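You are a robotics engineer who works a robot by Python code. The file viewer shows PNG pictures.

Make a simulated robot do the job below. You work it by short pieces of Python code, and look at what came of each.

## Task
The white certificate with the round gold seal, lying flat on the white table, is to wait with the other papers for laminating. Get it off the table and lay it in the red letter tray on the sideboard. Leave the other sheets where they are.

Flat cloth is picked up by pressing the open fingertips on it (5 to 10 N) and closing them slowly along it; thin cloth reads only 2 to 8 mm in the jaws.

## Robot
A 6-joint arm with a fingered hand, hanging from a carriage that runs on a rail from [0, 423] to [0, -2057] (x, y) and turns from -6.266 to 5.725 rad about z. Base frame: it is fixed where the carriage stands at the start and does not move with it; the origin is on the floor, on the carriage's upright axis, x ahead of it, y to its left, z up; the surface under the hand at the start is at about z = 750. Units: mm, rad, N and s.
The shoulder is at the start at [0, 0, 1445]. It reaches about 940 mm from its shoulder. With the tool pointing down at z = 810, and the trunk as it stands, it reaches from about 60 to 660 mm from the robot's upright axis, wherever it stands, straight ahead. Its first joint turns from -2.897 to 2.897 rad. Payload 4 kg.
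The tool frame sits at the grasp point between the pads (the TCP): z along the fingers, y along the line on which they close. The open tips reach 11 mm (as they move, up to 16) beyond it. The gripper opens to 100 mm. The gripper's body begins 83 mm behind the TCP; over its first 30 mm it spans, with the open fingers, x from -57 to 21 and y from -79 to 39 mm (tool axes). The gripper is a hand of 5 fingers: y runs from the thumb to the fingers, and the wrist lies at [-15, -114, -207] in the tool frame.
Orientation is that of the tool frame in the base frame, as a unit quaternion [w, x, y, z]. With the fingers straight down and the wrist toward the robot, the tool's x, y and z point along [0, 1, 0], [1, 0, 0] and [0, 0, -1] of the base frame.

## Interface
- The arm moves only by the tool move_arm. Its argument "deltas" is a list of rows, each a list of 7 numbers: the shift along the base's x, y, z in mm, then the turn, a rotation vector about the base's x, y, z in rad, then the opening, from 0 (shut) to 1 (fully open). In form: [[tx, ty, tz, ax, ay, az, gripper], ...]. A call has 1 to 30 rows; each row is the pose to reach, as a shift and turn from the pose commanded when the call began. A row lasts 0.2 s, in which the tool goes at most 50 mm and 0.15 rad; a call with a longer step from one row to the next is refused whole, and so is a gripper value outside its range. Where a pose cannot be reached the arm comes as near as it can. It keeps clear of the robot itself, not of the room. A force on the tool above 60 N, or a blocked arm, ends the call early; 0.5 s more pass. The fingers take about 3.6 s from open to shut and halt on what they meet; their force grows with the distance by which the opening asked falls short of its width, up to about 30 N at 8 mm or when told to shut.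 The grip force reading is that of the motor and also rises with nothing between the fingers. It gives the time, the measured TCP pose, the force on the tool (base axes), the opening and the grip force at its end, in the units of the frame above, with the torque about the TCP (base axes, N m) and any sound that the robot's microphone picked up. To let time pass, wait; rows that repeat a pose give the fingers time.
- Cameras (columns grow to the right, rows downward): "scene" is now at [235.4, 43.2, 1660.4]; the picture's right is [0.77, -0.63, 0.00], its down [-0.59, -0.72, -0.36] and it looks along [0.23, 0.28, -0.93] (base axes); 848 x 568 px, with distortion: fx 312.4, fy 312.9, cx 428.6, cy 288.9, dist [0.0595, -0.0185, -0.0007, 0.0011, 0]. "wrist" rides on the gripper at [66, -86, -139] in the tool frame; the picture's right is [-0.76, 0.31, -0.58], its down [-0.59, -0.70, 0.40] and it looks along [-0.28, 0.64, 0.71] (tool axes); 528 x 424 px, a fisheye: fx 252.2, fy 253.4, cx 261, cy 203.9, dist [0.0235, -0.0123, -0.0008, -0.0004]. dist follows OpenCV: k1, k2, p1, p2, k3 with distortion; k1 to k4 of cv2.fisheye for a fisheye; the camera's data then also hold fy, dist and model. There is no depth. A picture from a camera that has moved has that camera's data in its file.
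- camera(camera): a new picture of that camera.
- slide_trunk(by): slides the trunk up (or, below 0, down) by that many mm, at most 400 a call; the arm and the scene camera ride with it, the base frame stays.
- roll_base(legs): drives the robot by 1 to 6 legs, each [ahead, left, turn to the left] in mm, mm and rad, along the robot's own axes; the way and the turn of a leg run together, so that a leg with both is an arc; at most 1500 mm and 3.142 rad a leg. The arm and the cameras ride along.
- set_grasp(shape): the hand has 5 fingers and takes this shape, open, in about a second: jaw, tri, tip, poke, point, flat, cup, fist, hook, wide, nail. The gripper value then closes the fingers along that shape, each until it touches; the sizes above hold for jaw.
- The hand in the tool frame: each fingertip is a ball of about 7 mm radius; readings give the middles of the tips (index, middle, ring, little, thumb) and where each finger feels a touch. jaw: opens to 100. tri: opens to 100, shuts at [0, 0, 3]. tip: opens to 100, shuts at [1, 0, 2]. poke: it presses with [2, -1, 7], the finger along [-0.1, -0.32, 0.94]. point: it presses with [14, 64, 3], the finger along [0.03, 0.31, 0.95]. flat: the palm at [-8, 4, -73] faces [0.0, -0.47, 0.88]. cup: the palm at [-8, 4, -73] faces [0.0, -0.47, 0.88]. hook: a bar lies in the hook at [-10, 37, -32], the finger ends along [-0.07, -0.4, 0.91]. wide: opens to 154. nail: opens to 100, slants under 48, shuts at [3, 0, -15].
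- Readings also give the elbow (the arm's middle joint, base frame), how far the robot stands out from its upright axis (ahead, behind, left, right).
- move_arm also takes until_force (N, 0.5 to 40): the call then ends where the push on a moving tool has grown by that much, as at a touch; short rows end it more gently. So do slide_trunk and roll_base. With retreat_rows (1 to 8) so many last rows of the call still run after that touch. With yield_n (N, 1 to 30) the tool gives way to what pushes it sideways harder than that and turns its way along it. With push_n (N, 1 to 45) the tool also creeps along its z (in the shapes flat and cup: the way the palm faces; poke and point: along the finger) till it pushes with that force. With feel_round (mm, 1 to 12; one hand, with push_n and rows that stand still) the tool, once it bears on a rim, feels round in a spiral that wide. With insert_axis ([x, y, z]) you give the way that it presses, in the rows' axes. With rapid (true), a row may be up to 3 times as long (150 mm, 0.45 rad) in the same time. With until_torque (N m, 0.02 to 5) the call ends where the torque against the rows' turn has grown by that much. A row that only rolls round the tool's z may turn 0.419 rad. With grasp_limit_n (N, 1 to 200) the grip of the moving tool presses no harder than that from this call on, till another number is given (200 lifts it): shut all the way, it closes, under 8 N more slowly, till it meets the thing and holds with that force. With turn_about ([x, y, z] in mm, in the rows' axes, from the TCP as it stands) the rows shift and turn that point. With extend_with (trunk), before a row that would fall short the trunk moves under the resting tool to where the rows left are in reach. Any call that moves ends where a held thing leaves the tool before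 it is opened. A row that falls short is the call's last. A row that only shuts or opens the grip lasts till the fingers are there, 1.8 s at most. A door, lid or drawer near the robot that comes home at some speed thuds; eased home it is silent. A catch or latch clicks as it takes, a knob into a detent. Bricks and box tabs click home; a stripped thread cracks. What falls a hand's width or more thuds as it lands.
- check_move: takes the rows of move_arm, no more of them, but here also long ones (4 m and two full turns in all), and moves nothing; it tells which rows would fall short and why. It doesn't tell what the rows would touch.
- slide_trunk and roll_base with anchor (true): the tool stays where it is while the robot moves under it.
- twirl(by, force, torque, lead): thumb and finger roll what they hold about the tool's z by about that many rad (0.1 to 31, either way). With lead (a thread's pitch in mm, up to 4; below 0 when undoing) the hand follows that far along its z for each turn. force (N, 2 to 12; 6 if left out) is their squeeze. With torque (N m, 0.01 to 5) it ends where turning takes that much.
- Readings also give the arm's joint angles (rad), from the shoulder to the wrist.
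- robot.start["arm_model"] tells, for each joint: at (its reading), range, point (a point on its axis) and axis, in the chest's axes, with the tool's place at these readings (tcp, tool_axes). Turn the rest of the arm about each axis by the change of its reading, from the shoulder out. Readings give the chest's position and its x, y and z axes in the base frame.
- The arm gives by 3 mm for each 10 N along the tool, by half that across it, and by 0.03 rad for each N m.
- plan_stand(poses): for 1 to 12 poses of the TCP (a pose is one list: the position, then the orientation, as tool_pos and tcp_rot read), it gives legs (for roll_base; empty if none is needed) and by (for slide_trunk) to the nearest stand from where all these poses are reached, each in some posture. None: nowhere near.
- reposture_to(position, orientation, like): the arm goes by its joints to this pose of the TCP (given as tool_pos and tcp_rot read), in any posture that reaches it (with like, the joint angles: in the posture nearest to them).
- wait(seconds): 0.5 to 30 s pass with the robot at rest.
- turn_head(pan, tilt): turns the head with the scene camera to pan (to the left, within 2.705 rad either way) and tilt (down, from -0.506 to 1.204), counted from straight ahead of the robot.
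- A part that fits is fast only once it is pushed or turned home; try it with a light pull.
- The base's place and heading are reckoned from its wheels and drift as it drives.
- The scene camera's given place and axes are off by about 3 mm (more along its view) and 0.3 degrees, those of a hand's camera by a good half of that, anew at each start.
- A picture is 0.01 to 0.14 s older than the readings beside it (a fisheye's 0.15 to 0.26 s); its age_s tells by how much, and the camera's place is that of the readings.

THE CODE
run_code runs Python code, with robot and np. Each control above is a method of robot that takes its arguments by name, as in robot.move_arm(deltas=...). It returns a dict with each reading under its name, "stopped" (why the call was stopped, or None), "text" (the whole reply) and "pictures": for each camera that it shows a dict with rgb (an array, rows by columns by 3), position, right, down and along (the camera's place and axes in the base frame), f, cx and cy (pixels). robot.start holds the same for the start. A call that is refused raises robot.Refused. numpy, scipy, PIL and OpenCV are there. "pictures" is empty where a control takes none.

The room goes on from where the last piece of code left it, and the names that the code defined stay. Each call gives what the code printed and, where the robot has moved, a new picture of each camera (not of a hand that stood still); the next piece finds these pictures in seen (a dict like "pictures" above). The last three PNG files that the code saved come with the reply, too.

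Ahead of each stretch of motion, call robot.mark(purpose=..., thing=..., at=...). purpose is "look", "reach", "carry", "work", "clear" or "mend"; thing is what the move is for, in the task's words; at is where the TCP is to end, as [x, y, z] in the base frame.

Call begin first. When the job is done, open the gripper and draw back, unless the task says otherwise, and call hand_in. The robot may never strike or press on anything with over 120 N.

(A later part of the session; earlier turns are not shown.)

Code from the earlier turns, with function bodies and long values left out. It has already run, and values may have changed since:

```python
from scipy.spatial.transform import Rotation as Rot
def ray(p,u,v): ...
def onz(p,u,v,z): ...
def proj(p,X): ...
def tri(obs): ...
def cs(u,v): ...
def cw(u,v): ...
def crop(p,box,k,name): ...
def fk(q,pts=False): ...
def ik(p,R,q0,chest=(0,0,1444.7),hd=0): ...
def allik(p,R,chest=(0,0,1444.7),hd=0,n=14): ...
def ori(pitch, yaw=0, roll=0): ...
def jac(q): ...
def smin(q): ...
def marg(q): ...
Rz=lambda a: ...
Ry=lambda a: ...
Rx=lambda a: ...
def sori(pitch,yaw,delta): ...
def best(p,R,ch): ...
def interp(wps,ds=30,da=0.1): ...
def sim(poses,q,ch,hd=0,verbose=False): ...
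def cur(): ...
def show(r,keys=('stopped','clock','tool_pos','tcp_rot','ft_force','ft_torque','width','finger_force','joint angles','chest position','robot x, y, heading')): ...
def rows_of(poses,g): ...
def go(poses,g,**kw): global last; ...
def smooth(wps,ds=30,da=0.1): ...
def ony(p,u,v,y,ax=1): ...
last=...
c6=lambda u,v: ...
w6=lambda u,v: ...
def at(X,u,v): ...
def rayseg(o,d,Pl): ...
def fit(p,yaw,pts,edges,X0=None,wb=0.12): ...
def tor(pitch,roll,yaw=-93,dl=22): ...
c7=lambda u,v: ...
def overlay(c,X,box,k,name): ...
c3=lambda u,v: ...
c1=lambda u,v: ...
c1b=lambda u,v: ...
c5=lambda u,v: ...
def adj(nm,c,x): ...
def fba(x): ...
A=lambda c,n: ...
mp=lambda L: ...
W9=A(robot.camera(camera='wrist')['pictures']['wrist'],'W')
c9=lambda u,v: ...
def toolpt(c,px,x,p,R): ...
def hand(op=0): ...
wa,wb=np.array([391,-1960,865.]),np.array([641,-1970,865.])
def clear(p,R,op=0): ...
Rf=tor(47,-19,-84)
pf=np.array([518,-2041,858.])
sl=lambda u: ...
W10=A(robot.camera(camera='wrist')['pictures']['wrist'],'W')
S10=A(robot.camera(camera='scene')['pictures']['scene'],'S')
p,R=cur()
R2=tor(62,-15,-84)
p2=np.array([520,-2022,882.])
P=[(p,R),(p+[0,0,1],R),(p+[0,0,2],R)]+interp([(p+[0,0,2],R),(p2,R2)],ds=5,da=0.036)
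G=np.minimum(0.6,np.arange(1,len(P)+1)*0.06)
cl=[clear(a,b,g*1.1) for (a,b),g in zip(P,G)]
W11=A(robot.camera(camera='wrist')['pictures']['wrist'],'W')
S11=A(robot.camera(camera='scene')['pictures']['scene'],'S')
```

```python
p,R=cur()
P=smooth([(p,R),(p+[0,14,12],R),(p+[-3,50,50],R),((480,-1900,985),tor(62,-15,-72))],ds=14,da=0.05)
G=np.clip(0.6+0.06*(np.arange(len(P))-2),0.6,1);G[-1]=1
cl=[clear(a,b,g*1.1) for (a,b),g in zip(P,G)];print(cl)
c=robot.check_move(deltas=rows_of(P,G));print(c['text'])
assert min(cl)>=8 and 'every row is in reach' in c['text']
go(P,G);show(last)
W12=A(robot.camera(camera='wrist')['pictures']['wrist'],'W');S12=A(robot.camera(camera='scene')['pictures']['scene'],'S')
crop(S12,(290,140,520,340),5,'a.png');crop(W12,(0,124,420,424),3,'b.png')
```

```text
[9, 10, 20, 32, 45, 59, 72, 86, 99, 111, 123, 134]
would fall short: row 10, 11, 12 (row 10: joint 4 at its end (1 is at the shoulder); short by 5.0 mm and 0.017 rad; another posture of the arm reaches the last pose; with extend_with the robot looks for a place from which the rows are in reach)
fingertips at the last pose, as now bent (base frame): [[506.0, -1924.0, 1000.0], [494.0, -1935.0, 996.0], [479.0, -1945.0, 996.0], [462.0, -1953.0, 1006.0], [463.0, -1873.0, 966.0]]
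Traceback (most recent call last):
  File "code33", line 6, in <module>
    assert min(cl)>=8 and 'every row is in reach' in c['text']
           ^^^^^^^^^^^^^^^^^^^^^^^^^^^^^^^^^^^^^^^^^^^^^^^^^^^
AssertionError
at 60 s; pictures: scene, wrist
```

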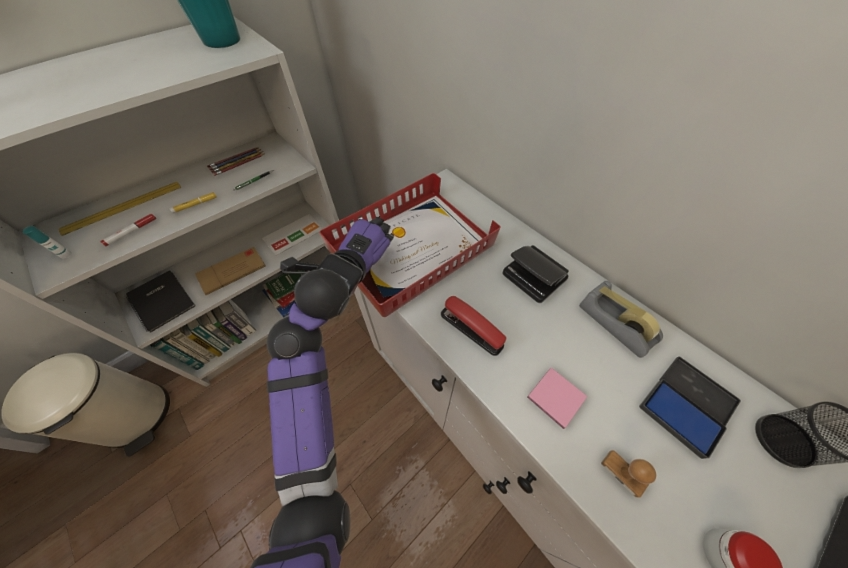

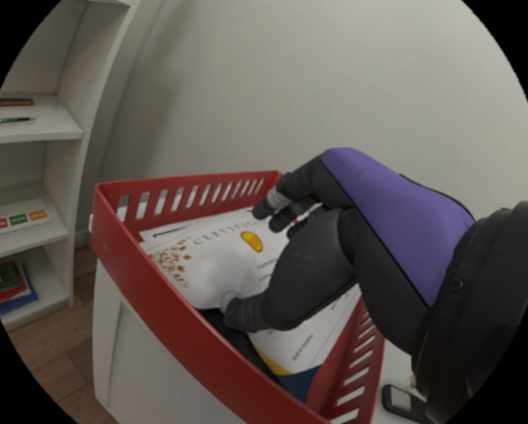

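```python
p,R=cur()
P=smooth([(p,R),(p+[0,14,13],R),(p+[0,50,50],tor(60,-15,-76)),((500,-1880,975),tor(55,-12,-55))],ds=14,da=0.06)
G=np.clip(0.6+0.06*(np.arange(len(P))-2),0.6,1);G[-1]=1
cl=[clear(a,b,g*1.1) for (a,b),g in zip(P,G)];print(cl,sim(P,np.array(last['joint angles']),(1,-1580,1180.6),-1.368))
c=robot.check_move(deltas=rows_of(P,G));print(c['text'])
if min(cl)>=8 and 'every row is in reach' in c['text']:
    robot.mark(purpose='clear',thing='white certificate in the red letter tray',at=[500,-1880,975])
    go(P,G);show(last)
    W12=A(robot.camera(camera='wrist')['pictures']['wrist'],'W');S12=A(robot.camera(camera='scene')['pictures']['scene'],'S')
    crop(S12,(290,140,520,340),5,'a.png');crop(W12,(108,124,528,424),3,'b.png')
```

```text
[10, 11, 19, 30, 41, 52, 63, 75, 87, 98, 109, 120, 131] (array([-0.613,  0.337,  0.   ,  2.191, -0.695, -1.195,  0.789]), {'err': np.float64(0.0), 'step': np.float64(0.3), 'trav': np.float64(4.1), 'marg': np.float64(0.37), 'smin': np.float64(-0.07)})
every row is in reach
fingertips at the last pose, as now bent (base frame): [[530.0, -1896.0, 994.0], [521.0, -1910.0, 991.0], [509.0, -1923.0, 991.0], [494.0, -1934.0, 1000.0], [479.0, -1860.0, 952.0]]
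clock: 63.1
tool_pos: [501.1, -1881.0, 975.7]
tcp_rot: [0.216, 0.848, 0.428, 0.226]
ft_force: [0.4, -0.2, -1.4]
ft_torque: [-0.02, -0.02, 0.0]
width: 100.0
finger_force: 0.0
shape: jaw
fingertips: [[6.8, 56.1, 0.4], [-11.1, 57.3, 3.4], [-27.7, 57.0, 0.9], [-43.3, 54.1, -21.5], [0.6, -58.0, 3.1]]
joint angles: [-0.614, 0.344, 0.0, 2.189, -0.689, -1.199, 0.789]
elbow: [116.2, -1687.1, 842.6]
joints allow a turn about the tool's z of: [0.0, -0.524]
trunk travel left (down, up): [-133.0, 467.0]
robot x, y, heading: [0.5, -1581.0, -1.368]
stands out: [466.0, 99.0, 474.0, 99.0]
chest position: [1.3, -1580.1, 1180.6]
chest axes: [[0.202, -0.9794, 0.0], [0.9794, 0.202, 0.0001], [-0.0001, 0.0, 1.0]]
head pan, tilt: [0.651, 1.0]
at 63 s; pictures: scene, wrist, a.png, b.png
```

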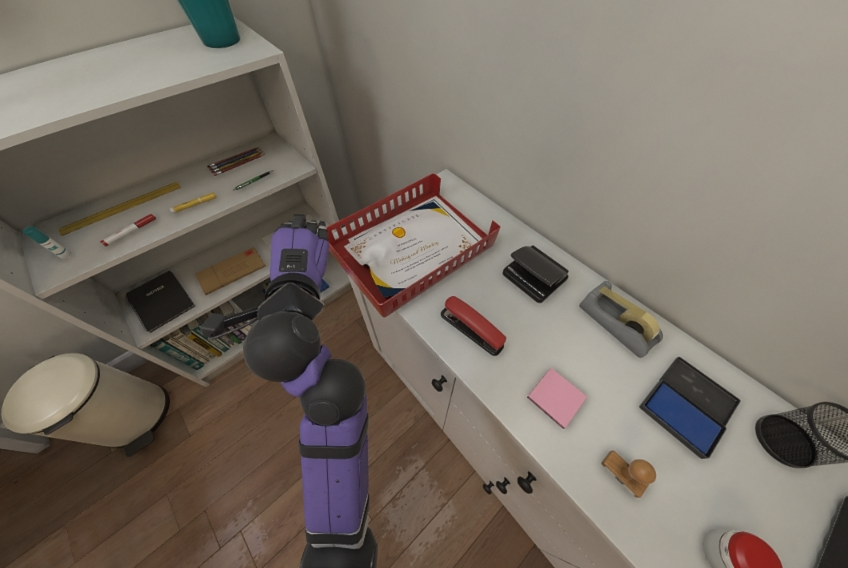

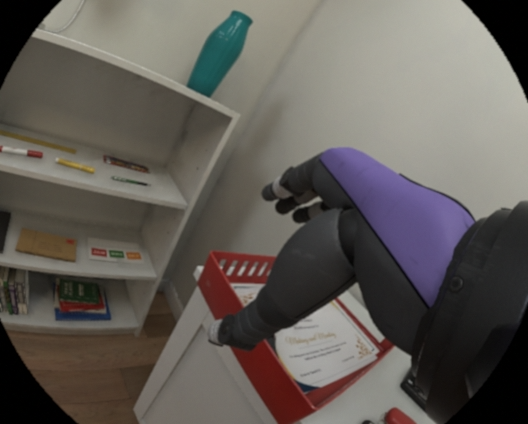

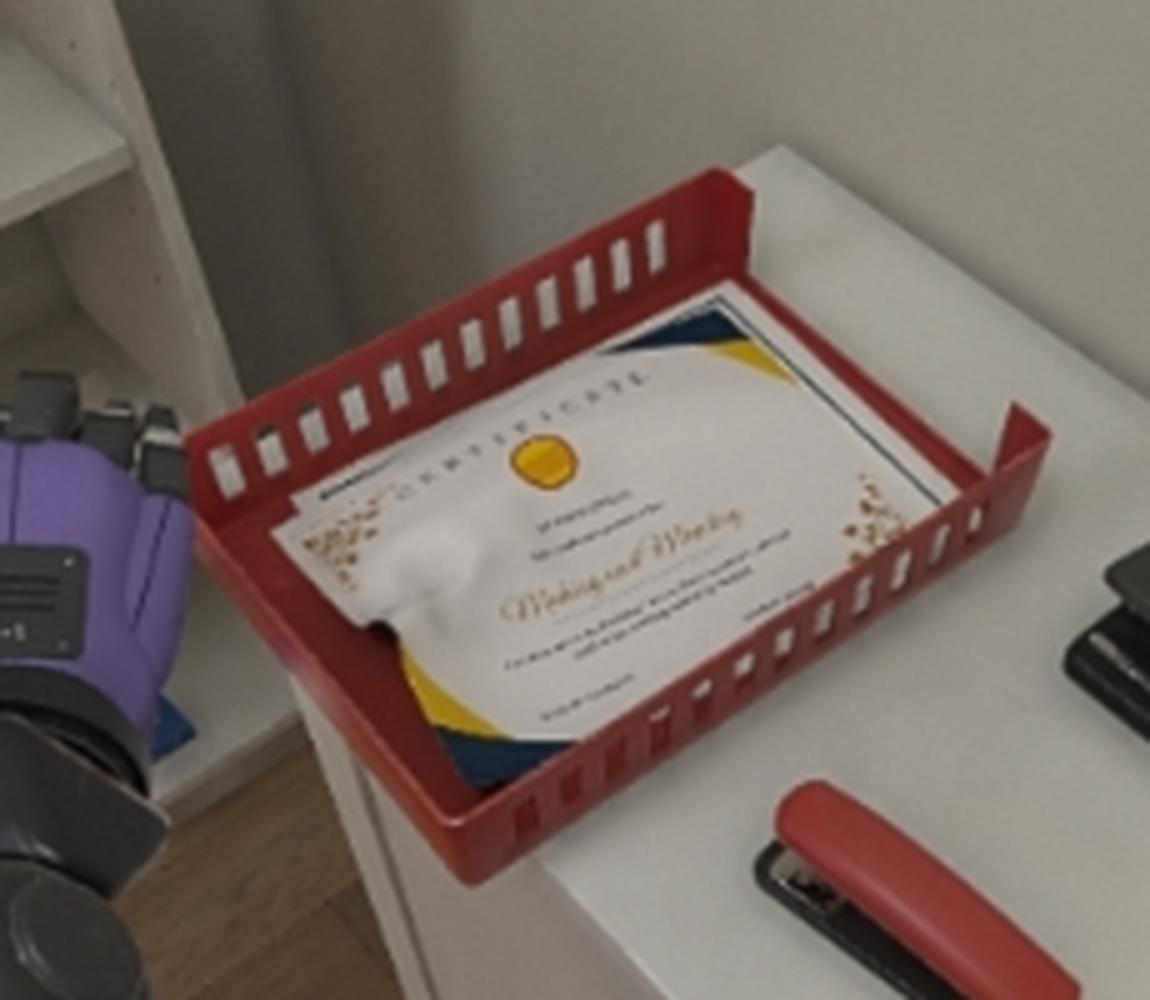

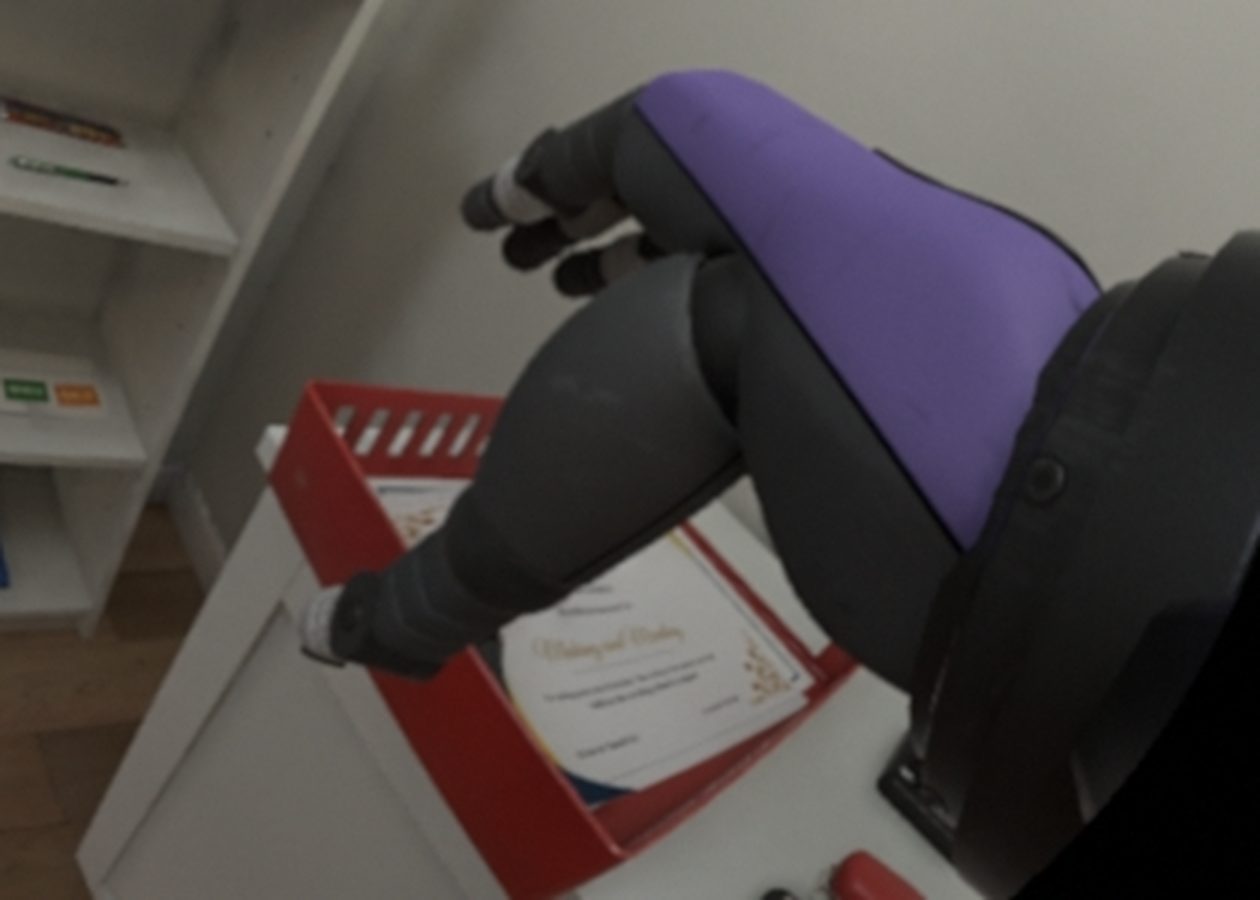

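```python
crop(S12,(335,225,425,310),13,'a.png');crop(W11,(130,200,350,410),5,'b.png');crop(W12,(250,290,400,410),8,'c.png')
NLc=onz(S12,*c9(271,533),804);NRc=onz(S12,*c9(466,787),804);FLc=onz(S12,*c9(720,302),804)
print(NLc,NRc,FLc,np.linalg.norm(NLc-NRc),np.linalg.norm(NLc-FLc))
print('under',onz(S12,*c9(721,295),803),onz(S12,*c9(319,498),803))
w12=lambda u,v:(108+(u+.5)/3-.5,124+(v+.5)/3-.5)
for a in [(362,628),(385,620),(398,640),(402,670),(432,722)]:
    o_=S12['position'];d=ray(S12,*c9(*a))
    print(a,[(z,((proj(W11,o_+d*(z-o_[2])/d[2])[0]-[0,124])*3).round(0).tolist()) for z in (804,815,825,835,845)])
```

```text
[  617.409 -2004.676   804.   ] [  434.584 -1988.852   804.   ] [  595.268 -2285.402   804.   ] 183.50876652075442 281.59713653664386
under [  599.945 -2290.344   803.   ] [  622.012 -2036.047   803.   ]
(362, 628) [(804, [560.0, 547.0]), (815, [585.0, 552.0]), (825, [610.0, 556.0]), (835, [639.0, 560.0]), (845, [670.0, 565.0])]
(385, 620) [(804, [592.0, 538.0]), (815, [617.0, 541.0]), (825, [643.0, 545.0]), (835, [672.0, 548.0]), (845, [704.0, 552.0])]
(398, 640) [(804, [622.0, 574.0]), (815, [649.0, 578.0]), (825, [676.0, 583.0]), (835, [707.0, 587.0]), (845, [741.0, 592.0])]
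(402, 670) [(804, [645.0, 627.0]), (815, [674.0, 634.0]), (825, [703.0, 640.0]), (835, [736.0, 646.0]), (845, [772.0, 652.0])]
(432, 722) [(804, [724.0, 722.0]), (815, [758.0, 730.0]), (825, [791.0, 737.0]), (835, [828.0, 745.0]), (845, [868.0, 752.0])]
at 63 s; pictures: a.png, b.png, c.png
```

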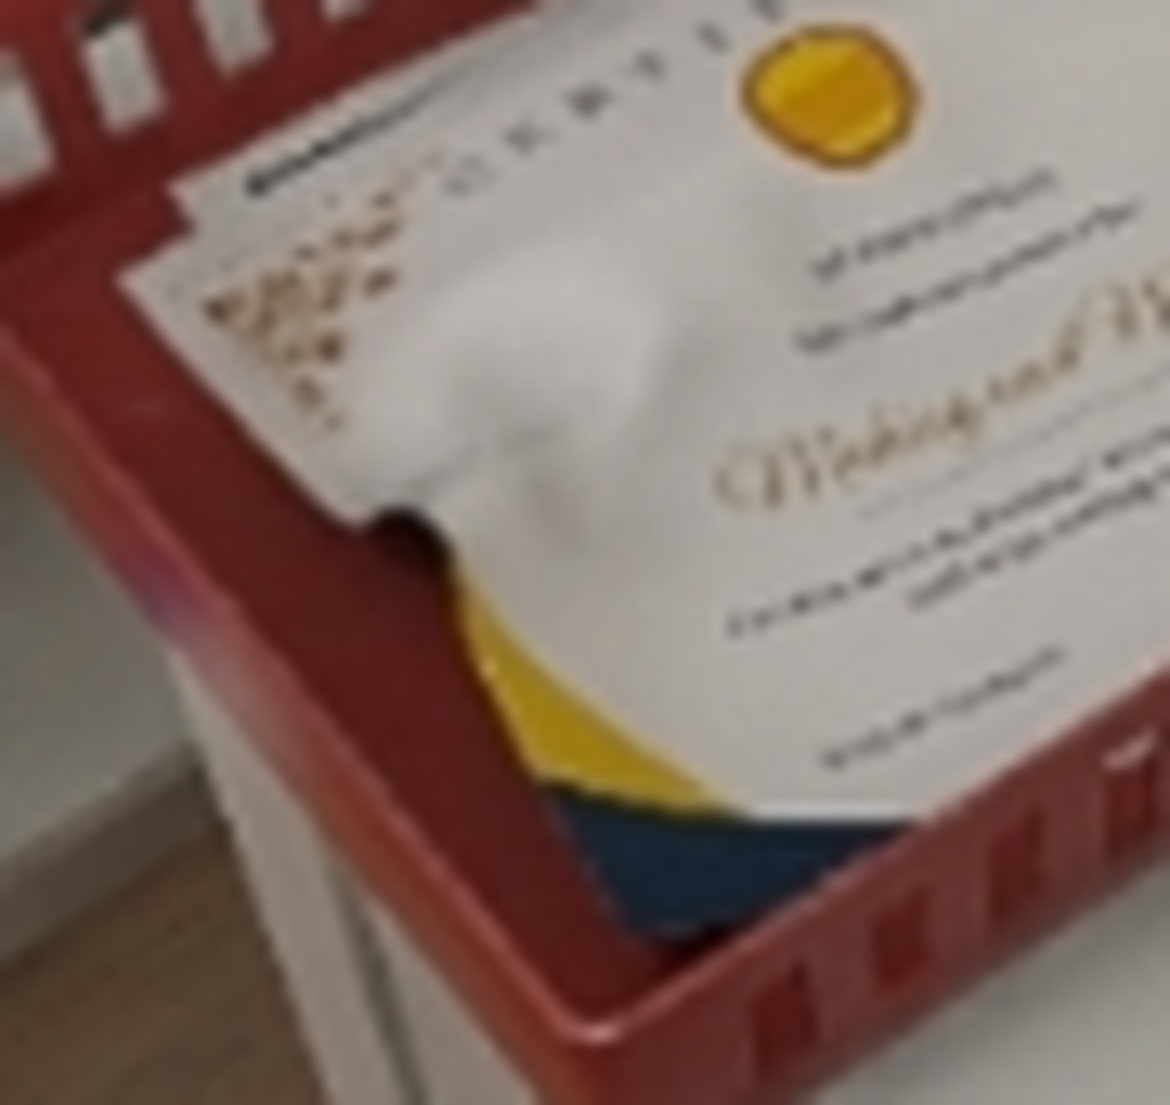

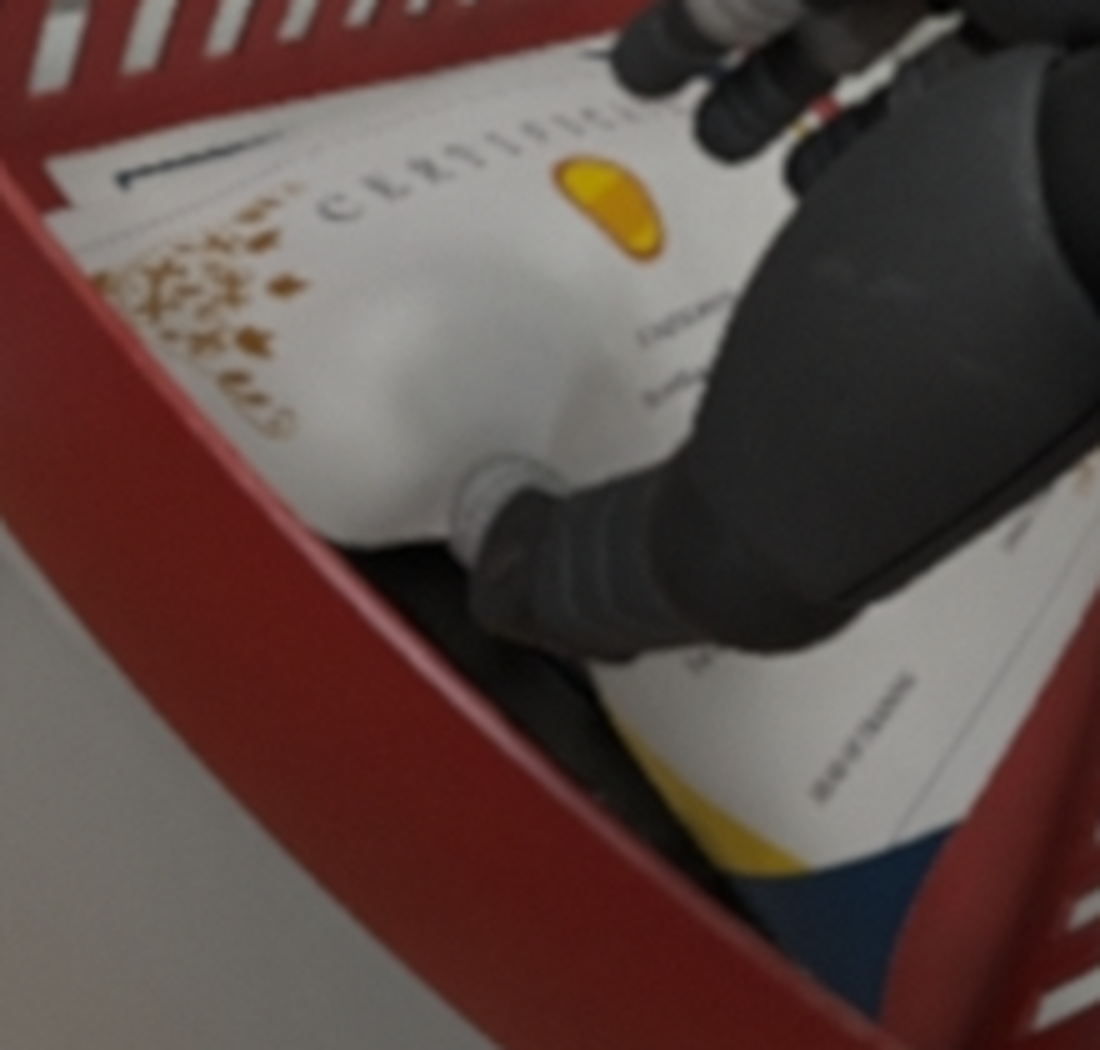

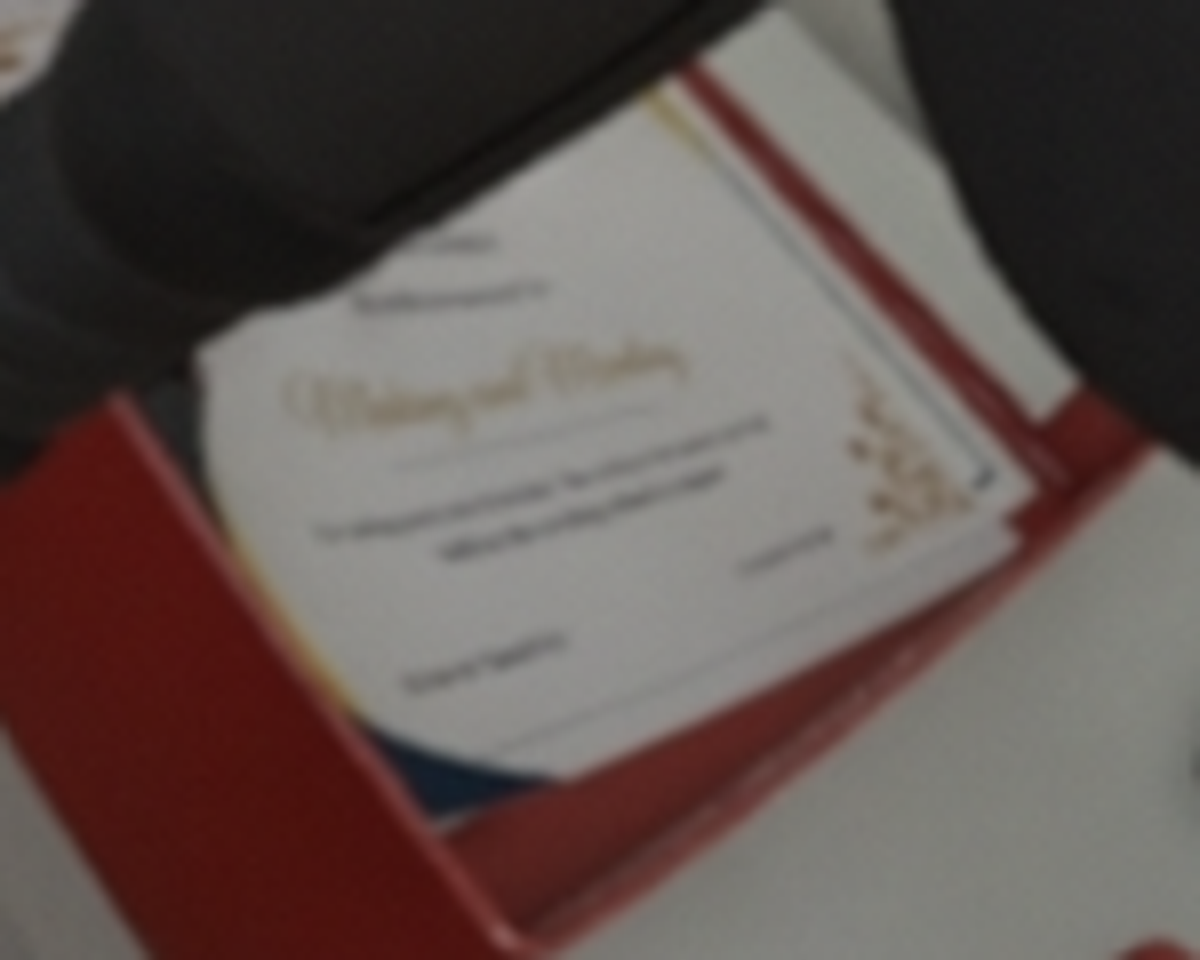

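```python
c12=lambda u,v:(335+(u+.5)/13-.5,225+(v+.5)/13-.5)
for a in [(352,528),(410,505),(455,560),(540,778),(530,440),(570,290),(420,370),(650,330),(550,500)]:
    print(a,[onz(S12,*c12(*a),z).round(0) for z in (815,828,840)])
p,R=cur();q=np.array(last['joint angles'])
for yw in (-75,-60,-45,-35):
    Rp=ori(90,yw)
    w=[(p,R),((515,-2025,905),ori(85,yw)),((515,-2035,865),Rp),((515,-2035,812),Rp)]
    P=smooth(w,ds=20,da=0.08)
    print(yw,sim(P,q,(1,-1580,1180.6),-1.368),min(clear(a,b,0.35) for a,b in P))
```

```text
(352, 528) [array([  532., -2001.,   815.]), array([  522., -1997.,   828.]), array([  513., -1993.,   840.])]
(410, 505) [array([  529., -2012.,   815.]), array([  519., -2008.,   828.]), array([  511., -2004.,   840.])]
(455, 560) [array([  513., -2011.,   815.]), array([  504., -2007.,   828.]), array([  496., -2003.,   840.])]
(540, 778) [array([  465., -1994.,   815.]), array([  457., -1991.,   828.]), array([  449., -1987.,   840.])]
(530, 440) [array([  527., -2037.,   815.]), array([  517., -2032.,   828.]), array([  509., -2028.,   840.])]
(570, 290) [array([  551., -2064.,   815.]), array([  541., -2059.,   828.]), array([  532., -2054.,   840.])]
(420, 370) [array([  554., -2031.,   815.]), array([  544., -2027.,   828.]), array([  534., -2023.,   840.])]
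(650, 330) [array([  533., -2070.,   815.]), array([  524., -2064.,   828.]), array([  515., -2059.,   840.])]
(550, 500) [array([  513., -2032.,   815.]), array([  504., -2027.,   828.]), array([  496., -2023.,   840.])]
-75 (array([-0.856,  0.866,  0.   ,  1.021,  1.234, -1.097, -0.51 ]), {'err': np.float64(0.108), 'step': np.float64(1.06), 'trav': np.float64(7.8), 'marg': np.float64(0.0), 'smin': np.float64(-0.03)}) 22
-60 (array([-0.795,  0.769,  0.   ,  1.198,  0.978, -1.233, -0.562]), {'err': np.float64(0.037), 'step': np.float64(1.45), 'trav': np.float64(7.7), 'marg': np.float64(0.0), 'smin': np.float64(-0.03)}) 25
-45 (array([-0.66 ,  0.673,  0.   ,  1.338,  0.227, -1.362, -0.16 ]), {'err': np.float64(0.021), 'step': np.float64(0.87), 'trav': np.float64(7.5), 'marg': np.float64(0.16), 'smin': np.float64(0.0)}) 31
-35 (array([-0.518,  0.715,  0.   ,  1.276, -0.601, -1.316,  0.394]), {'err': np.float64(0.002), 'step': np.float64(0.39), 'trav': np.float64(5.3), 'marg': np.float64(0.0), 'smin': np.float64(-0.07)}) 35
at 63 s; pictures: none, as the robot has not moved
```

```python
for dz in (60,110):
  for yw in (-70,-58,-48):
    Rp=ori(90,yw)
    w=[(p+[0,0,dz],R),((515,-2020,915),ori(84,yw)),((519,-2036,865),Rp),((519,-2036,812),Rp)]
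    P=smooth(w,ds=20,da=0.08)
    qq,a=sim(P,q,(1,-1580,1180.6+dz),-1.368)
    print(dz,yw,qq,[float(v) for v in a.values()],min(clear(a,b,0.35) for a,b in P))
for pit in (65,72,80):
  for yw in (-65,-55,-45):
    Rp=ori(pit,yw)
    w=[(p,R),((515,-2020,915),ori(pit-3,yw)),((519,-2036,865),Rp),((519,-2036,812),Rp)]
    P=smooth(w,ds=20,da=0.08)
    qq,a=sim(P,q,(1,-1580,1180.6),-1.368)
    print('p',pit,yw,qq,[float(v) for v in a.values()],min(clear(a,b,0.1) for a,b in P))
```

```text
60 -70 [-0.822  0.754  0.     1.02   0.899 -1.069 -0.265] [0.022, 0.94, 8.1, 0.0, -0.04] 24
60 -58 [-0.756  0.679  0.     1.149  0.614 -1.152 -0.246] [0.0, 0.96, 7.7, 0.12, -0.04] 27
60 -48 [-0.676  0.639  0.     1.211  0.244 -1.2   -0.111] [0.0, 0.71, 6.6, 0.38, -0.02] 30
110 -70 [-0.806  0.715  0.     0.924  0.721 -0.978 -0.076] [0.0, 0.78, 7.9, 0.12, -0.05] 24
110 -58 [-0.738  0.647  0.     1.046  0.456 -1.037 -0.089] [0.0, 0.58, 6.9, 0.38, -0.04] 27
110 -48 [-0.666  0.62   0.     1.091  0.169 -1.064 -0.039] [0.0, 0.26, 5.1, 0.38, -0.04] 30
p 65 -65 [-0.882  0.513  0.     1.432  0.834 -0.767 -0.312] [0.0, 1.02, 6.4, 0.28, -0.06] -5
p 65 -55 [-0.784  0.444  0.     1.528  0.515 -0.853 -0.22 ] [0.0, 0.6, 5.5, 0.38, -0.06] 0
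p 65 -45 [-0.657  0.413  0.     1.566  0.105 -0.896 -0.047] [0.0, 0.26, 3.5, 0.38, -0.07] 7
p 72 -65 [-0.867  0.585  0.     1.386  0.9   -0.903 -0.382] [0.0, 0.95, 7.0, 0.12, -0.04] 5
p 72 -55 [-0.779  0.516  0.     1.485  0.578 -0.997 -0.281] [0.0, 0.83, 6.4, 0.35, -0.04] 10
p 72 -45 [-0.657  0.48   0.     1.529  0.122 -1.047 -0.063] [0.0, 0.32, 4.3, 0.38, -0.04] 16
p 80 -65 [-0.848  0.678  0.     1.297  0.982 -1.039 -0.464] [0.033, 1.06, 7.6, 0.0, -0.03] 16
p 80 -55 [-0.774  0.61   0.     1.4    0.672 -1.138 -0.37 ] [0.0, 1.4, 7.8, 0.03, -0.03] 19
p 80 -45 [-0.658  0.565  0.     1.457  0.152 -1.199 -0.09 ] [0.034, 1.06, 7.5, 0.38, 0.0] 24
at 63 s; pictures: none, as the robot has not moved
```

```python
Rp=ori(90,-46)
qa,a=sim(interp([(p,R),(p-[0,0,110],R)],ds=15),q,(1,-1580,1180.6),-1.368);print(a)
w=[(p,R),((520,-2015,925),ori(83,-45)),((525,-2032,872),Rp)]
P=smooth(w,ds=18,da=0.07)
qq,a=sim(P+interp([P[-1],((525,-2032,812),Rp)]),qa,(1,-1580,1290.6),-1.368);print(qq,a)
G=np.clip(np.linspace(0.92,0.2,len(P)),0.3,1);print([clear(a_,b_,g*1.1) for (a_,b_),g in zip(P,G)])
assert a['err']<0.002 and a['step']<0.35
robot.mark(purpose='mend',thing='hump left by the pinch in the white certificate',at=[525,-2032,814])
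last=robot.slide_trunk(by=110,anchor=True);print(last['stopped'],last['tool_pos'],last['chest position'])
P=smooth([cur()]+w[1:],ds=18,da=0.07);G=np.clip(np.linspace(0.92,0.2,len(P)),0.3,1)
c=robot.check_move(deltas=rows_of(P,G));print(c['text'])
if 'every row is in reach' in c['text']:
    go(P,G);show(last)
    W13=A(robot.camera(camera='wrist')['pictures']['wrist'],'W');S13=A(robot.camera(camera='scene')['pictures']['scene'],'S')
    crop(W13,(0,124,420,424),3,'b.png')
```

```text
{'err': np.float64(0.0), 'step': np.float64(0.13), 'trav': np.float64(1.7), 'marg': np.float64(0.38), 'smin': np.float64(-0.09)}
[-0.665  0.625  0.     1.082  0.123 -1.06  -0.028] {'err': np.float64(0.0), 'step': np.float64(0.1), 'trav': np.float64(3.7), 'marg': np.float64(0.52), 'smin': np.float64(-0.1)}
[115, 101, 89, 80, 72, 65, 61, 58, 56, 52, 48, 44]
None [499.8, -1880.6, 975.8] [0.8, -1579.8, 1287.5]
every row is in reach
fingertips at the last pose, as now bent (base frame): [[570.0, -2067.0, 872.0], [558.0, -2080.0, 868.0], [546.0, -2092.0, 872.0], [533.0, -2101.0, 893.0], [486.0, -1990.0, 869.0]]
clock: 68.2
tool_pos: [526.1, -2032.0, 871.6]
tcp_rot: [0.0, 0.927, 0.374, -0.001]
ft_force: [0.3, -0.4, -0.1]
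ft_torque: [0.0, -0.01, 0.02]
width: 28.6
finger_force: 0.0
shape: jaw
fingertips: [[6.7, 18.6, 4.2], [-11.3, 21.2, 2.5], [-27.8, 21.7, 1.1], [-43.1, 24.7, -11.2], [1.2, -14.6, -0.2]]
joint angles: [-0.679, 0.653, 0.0, 1.225, 0.211, -1.229, -0.108]
elbow: [199.8, -1741.2, 1017.8]
joints allow a turn about the tool's z of: [0.0, 0.0]
trunk travel left (down, up): [-243.0, 357.0]
robot x, y, heading: [0.5, -1581.0, -1.368]
stands out: [611.0, 100.0, 463.0, 100.0]
chest position: [0.9, -1579.8, 1287.5]
chest axes: [[0.202, -0.9794, 0.0], [0.9794, 0.202, 0.0001], [-0.0001, 0.0, 1.0]]
head pan, tilt: [0.651, 1.0]
at 68 s; pictures: scene, wrist, b.png
```

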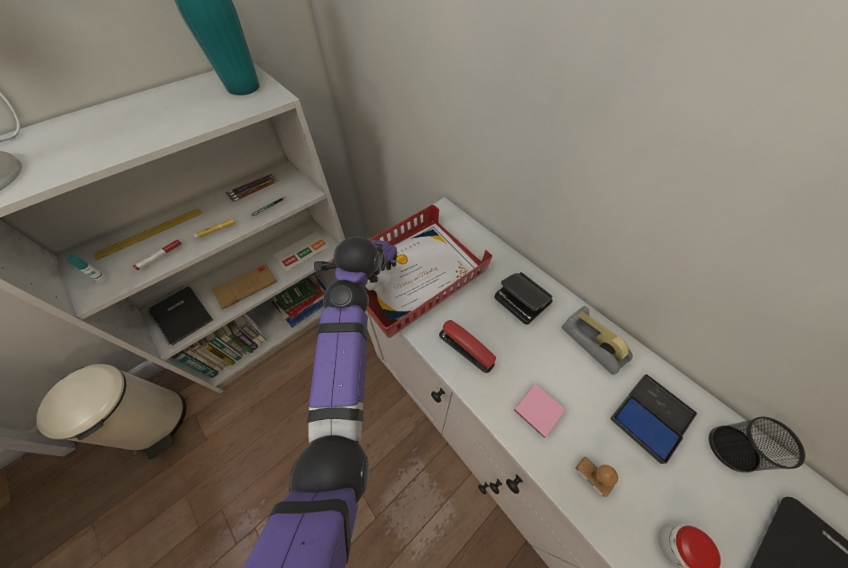

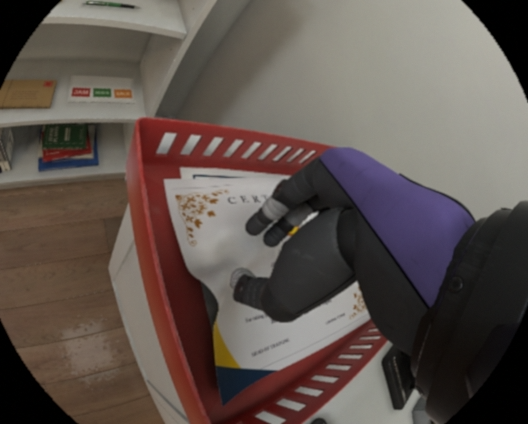

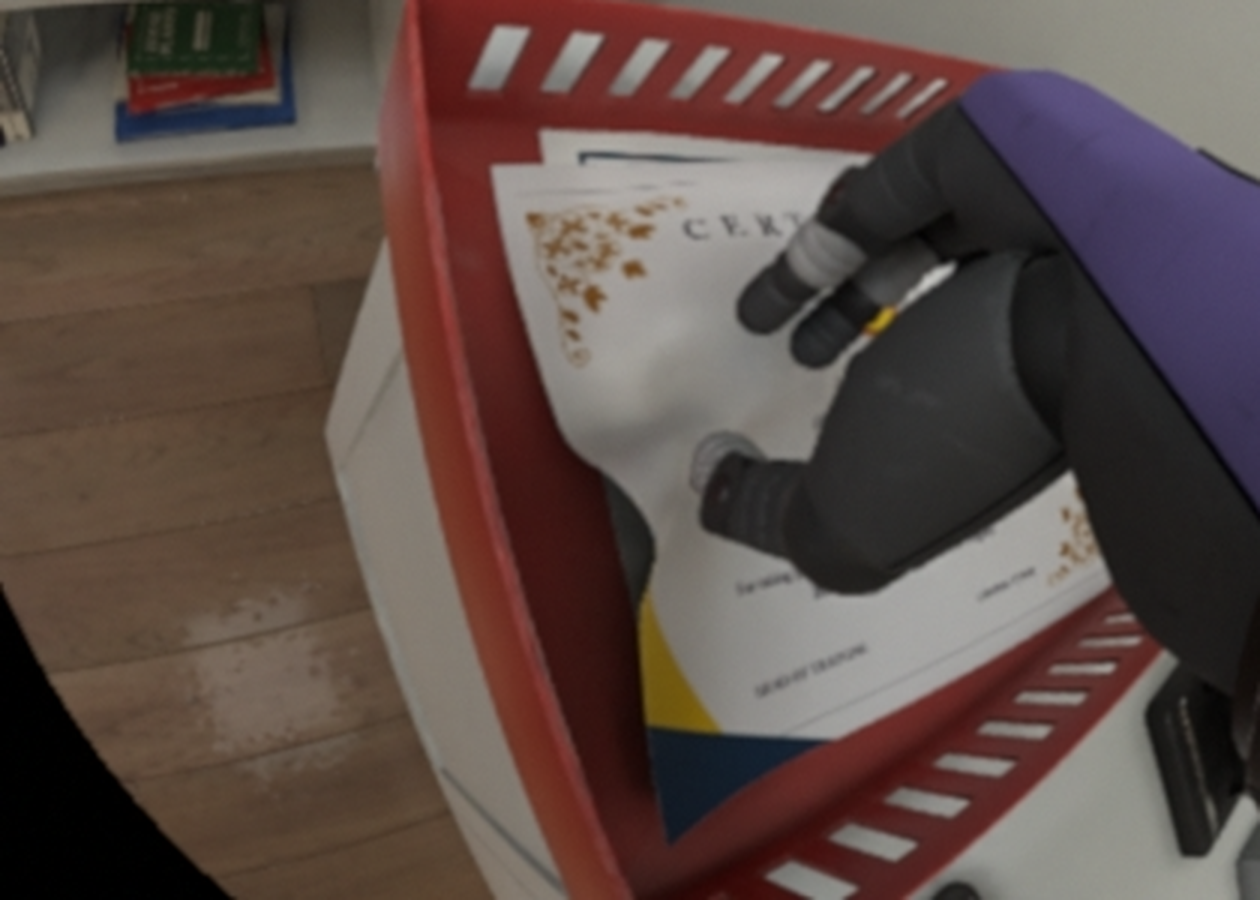

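```python
for nm,a,b in [('NL',(118,277),(492,167)),('orn end',(330,420),(577,357)),('valley',(352,528),(575,448)),('crest',(410,505),(635,500)),('yellow start',(455,560),(653,570)),('yb',(540,778),(647,725)),('NR',(640,942),(670,846)),('y tip',(755,818),(722,733)),('leaf',(385,278),(634,269))]:
    X,e=tri([(S12,*c12(*a)),(W13,*w6(*b))]);print(nm,X,round(e[0],1))
p,R=cur();print([ (p+R@np.array(t)).round(0) for t in last['fingertips']])
```

```text
NL [  620.541 -2005.838   802.083] 0.3
orn end [  551.442 -2010.643   819.109] 0.2
valley [  526.561 -1999.66    822.276] 0.9
crest [  509.176 -2003.342   841.945] 0.1
yellow start [  492.023 -2000.872   844.954] 0.4
yb [  454.006 -1989.373   832.855] 0.1
NR [  419.074 -1983.511   828.926] 0.1
y tip [  434.997 -2017.822   813.116] 0.3
leaf [  575.802 -2039.236   815.448] 0.0
[array([  544., -2041.,   867.]), array([  533., -2055.,   869.]), array([  521., -2067.,   871.]), array([  512., -2080.,   883.]), array([  517., -2021.,   872.])]
at 68 s; pictures: none, as the robot has not moved
```

```python
Rq=ori(85,-46);pq=np.array([512,-2025,806.])
print([clear(np.array([512,-2025,z]),Rq,0.3) for z in (850,830,812)])
assert clear(np.array([512,-2025,811]),Rq,0.3)>=6
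robot.mark(purpose='mend',thing='hump left by the pinch in the white certificate',at=[512,-2025,812])
P=interp([(p,R),((512,-2025,856),Rq)],ds=5,da=0.03)+interp([((512,-2025,856),Rq),((512,-2025,822),Rq)],ds=4)+interp([((512,-2025,822),Rq),(pq,Rq)],ds=1.6)
go(P,0.3,until_force=3);show(last)
W14=A(robot.camera(camera='wrist')['pictures']['wrist'],'W');S14=A(robot.camera(camera='scene')['pictures']['scene'],'S')
crop(S14,(300,180,510,360),5,'a.png');crop(W14,(0,74,420,424),3,'b.png')
```

```text
[27, 21, 17]
clock: 72.4
tool_pos: [511.5, -2024.8, 817.4]
tcp_rot: [0.04, 0.926, 0.374, 0.017]
ft_force: [-0.6, 0.0, 0.8]
ft_torque: [0.0, 0.0, -0.06]
width: 29.7
finger_force: 0.1
shape: jaw
fingertips: [[5.7, 22.0, 3.9], [-11.3, 21.2, 2.5], [-27.8, 21.7, 1.1], [-43.1, 24.7, -11.2], [-0.8, -23.2, 3.6]]
joint angles: [-0.661, 0.52, 0.0, 1.257, 0.122, -1.044, -0.031]
elbow: [167.0, -1718.8, 984.7]
joints allow a turn about the tool's z of: [1.047, -1.047]
trunk travel left (down, up): [-241.0, 359.0]
robot x, y, heading: [0.5, -1581.0, -1.368]
stands out: [599.0, 99.0, 446.0, 99.0]
chest position: [0.9, -1579.9, 1287.5]
chest axes: [[0.202, -0.9794, 0.0001], [0.9794, 0.202, 0.0001], [-0.0001, 0.0001, 1.0]]
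head pan, tilt: [0.651, 1.0]
stopped in row 19: the force on the tool changed by as much as was asked; the commanded pose now lies on the row's line, as far along as the tool got
at 72 s; pictures: scene, wrist, a.png, b.png
```

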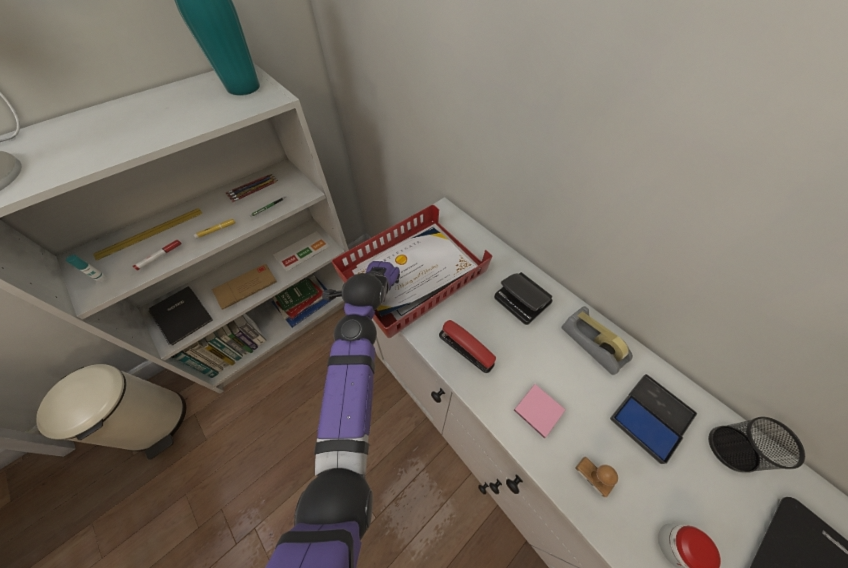

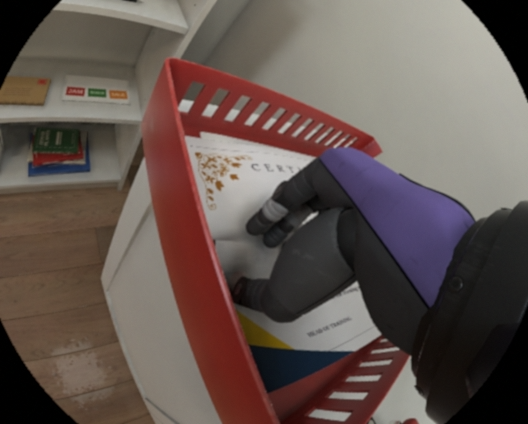

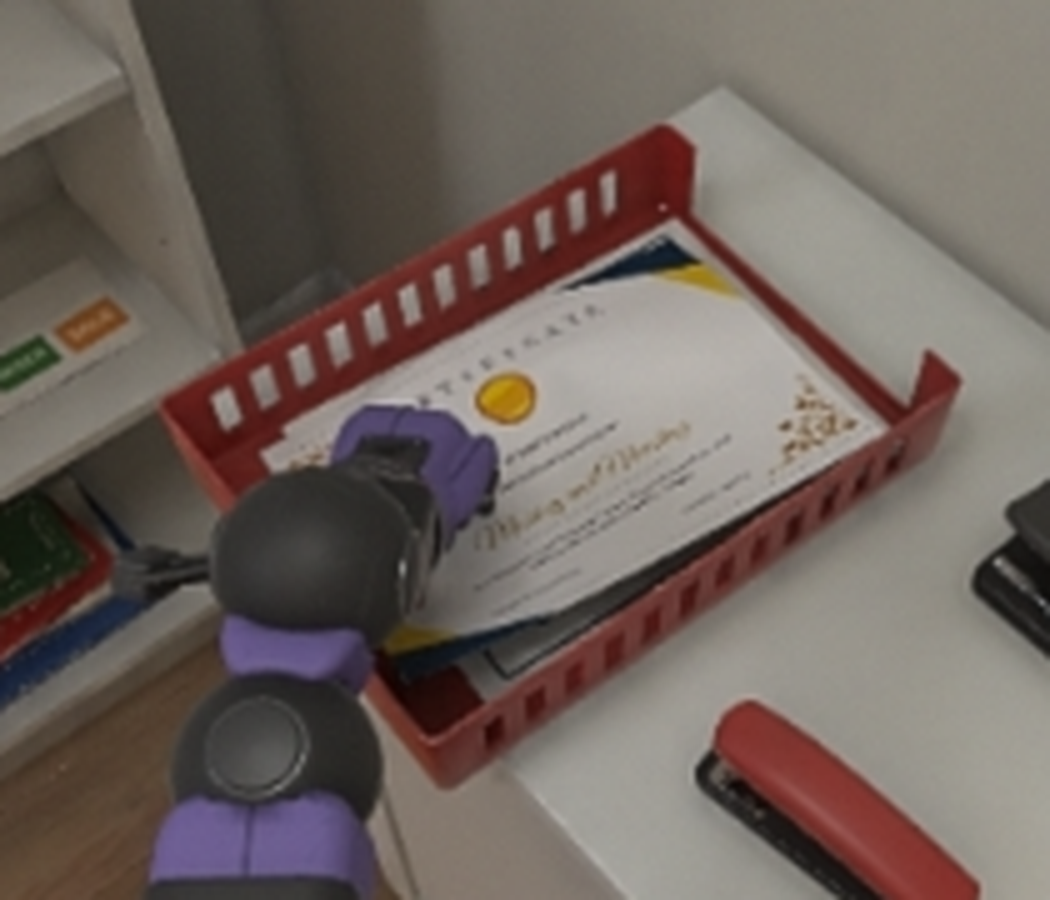

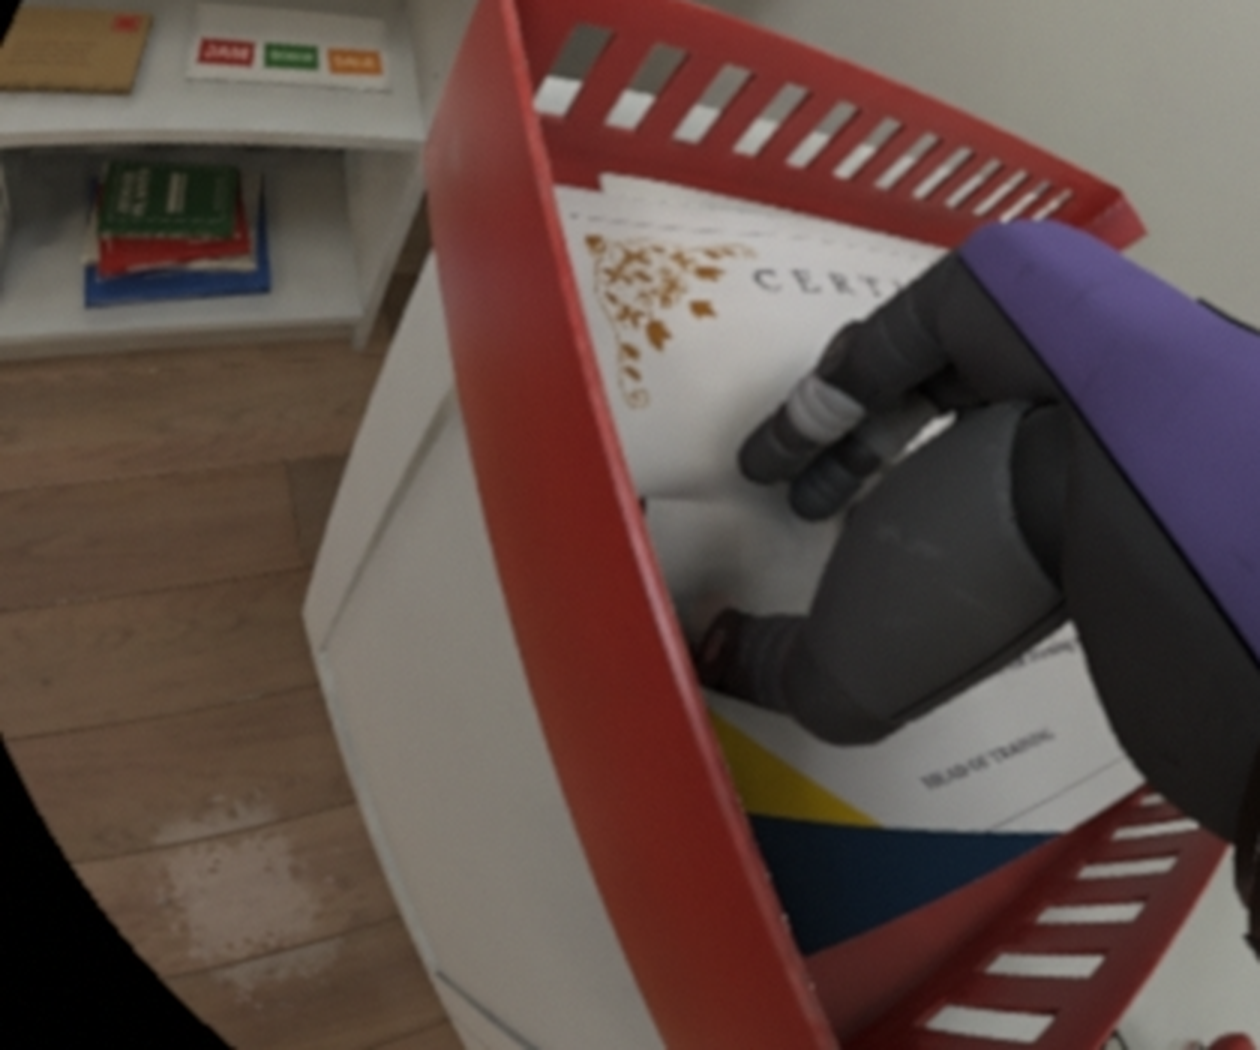

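```python
p,R=cur()
robot.mark(purpose='clear',thing='white certificate in the red letter tray',at=[512,-2025,890])
P=[(p+[0,0,dz],R) for dz in (3,9,18,30,44,58,68,73)]
go(P,0.3);print(last['stopped'],last['tool_pos'],last['ft_force'])
W15=A(robot.camera(camera='wrist')['pictures']['wrist'],'W');S15=A(robot.camera(camera='scene')['pictures']['scene'],'S')
crop(S15,(300,180,510,360),5,'a.png');crop(W15,(0,124,420,424),3,'b.png')
```

```text
None [512.4, -2025.2, 891.3] [-0.8, -0.6, 0.1]
at 74 s; pictures: scene, wrist, a.png, b.png
```

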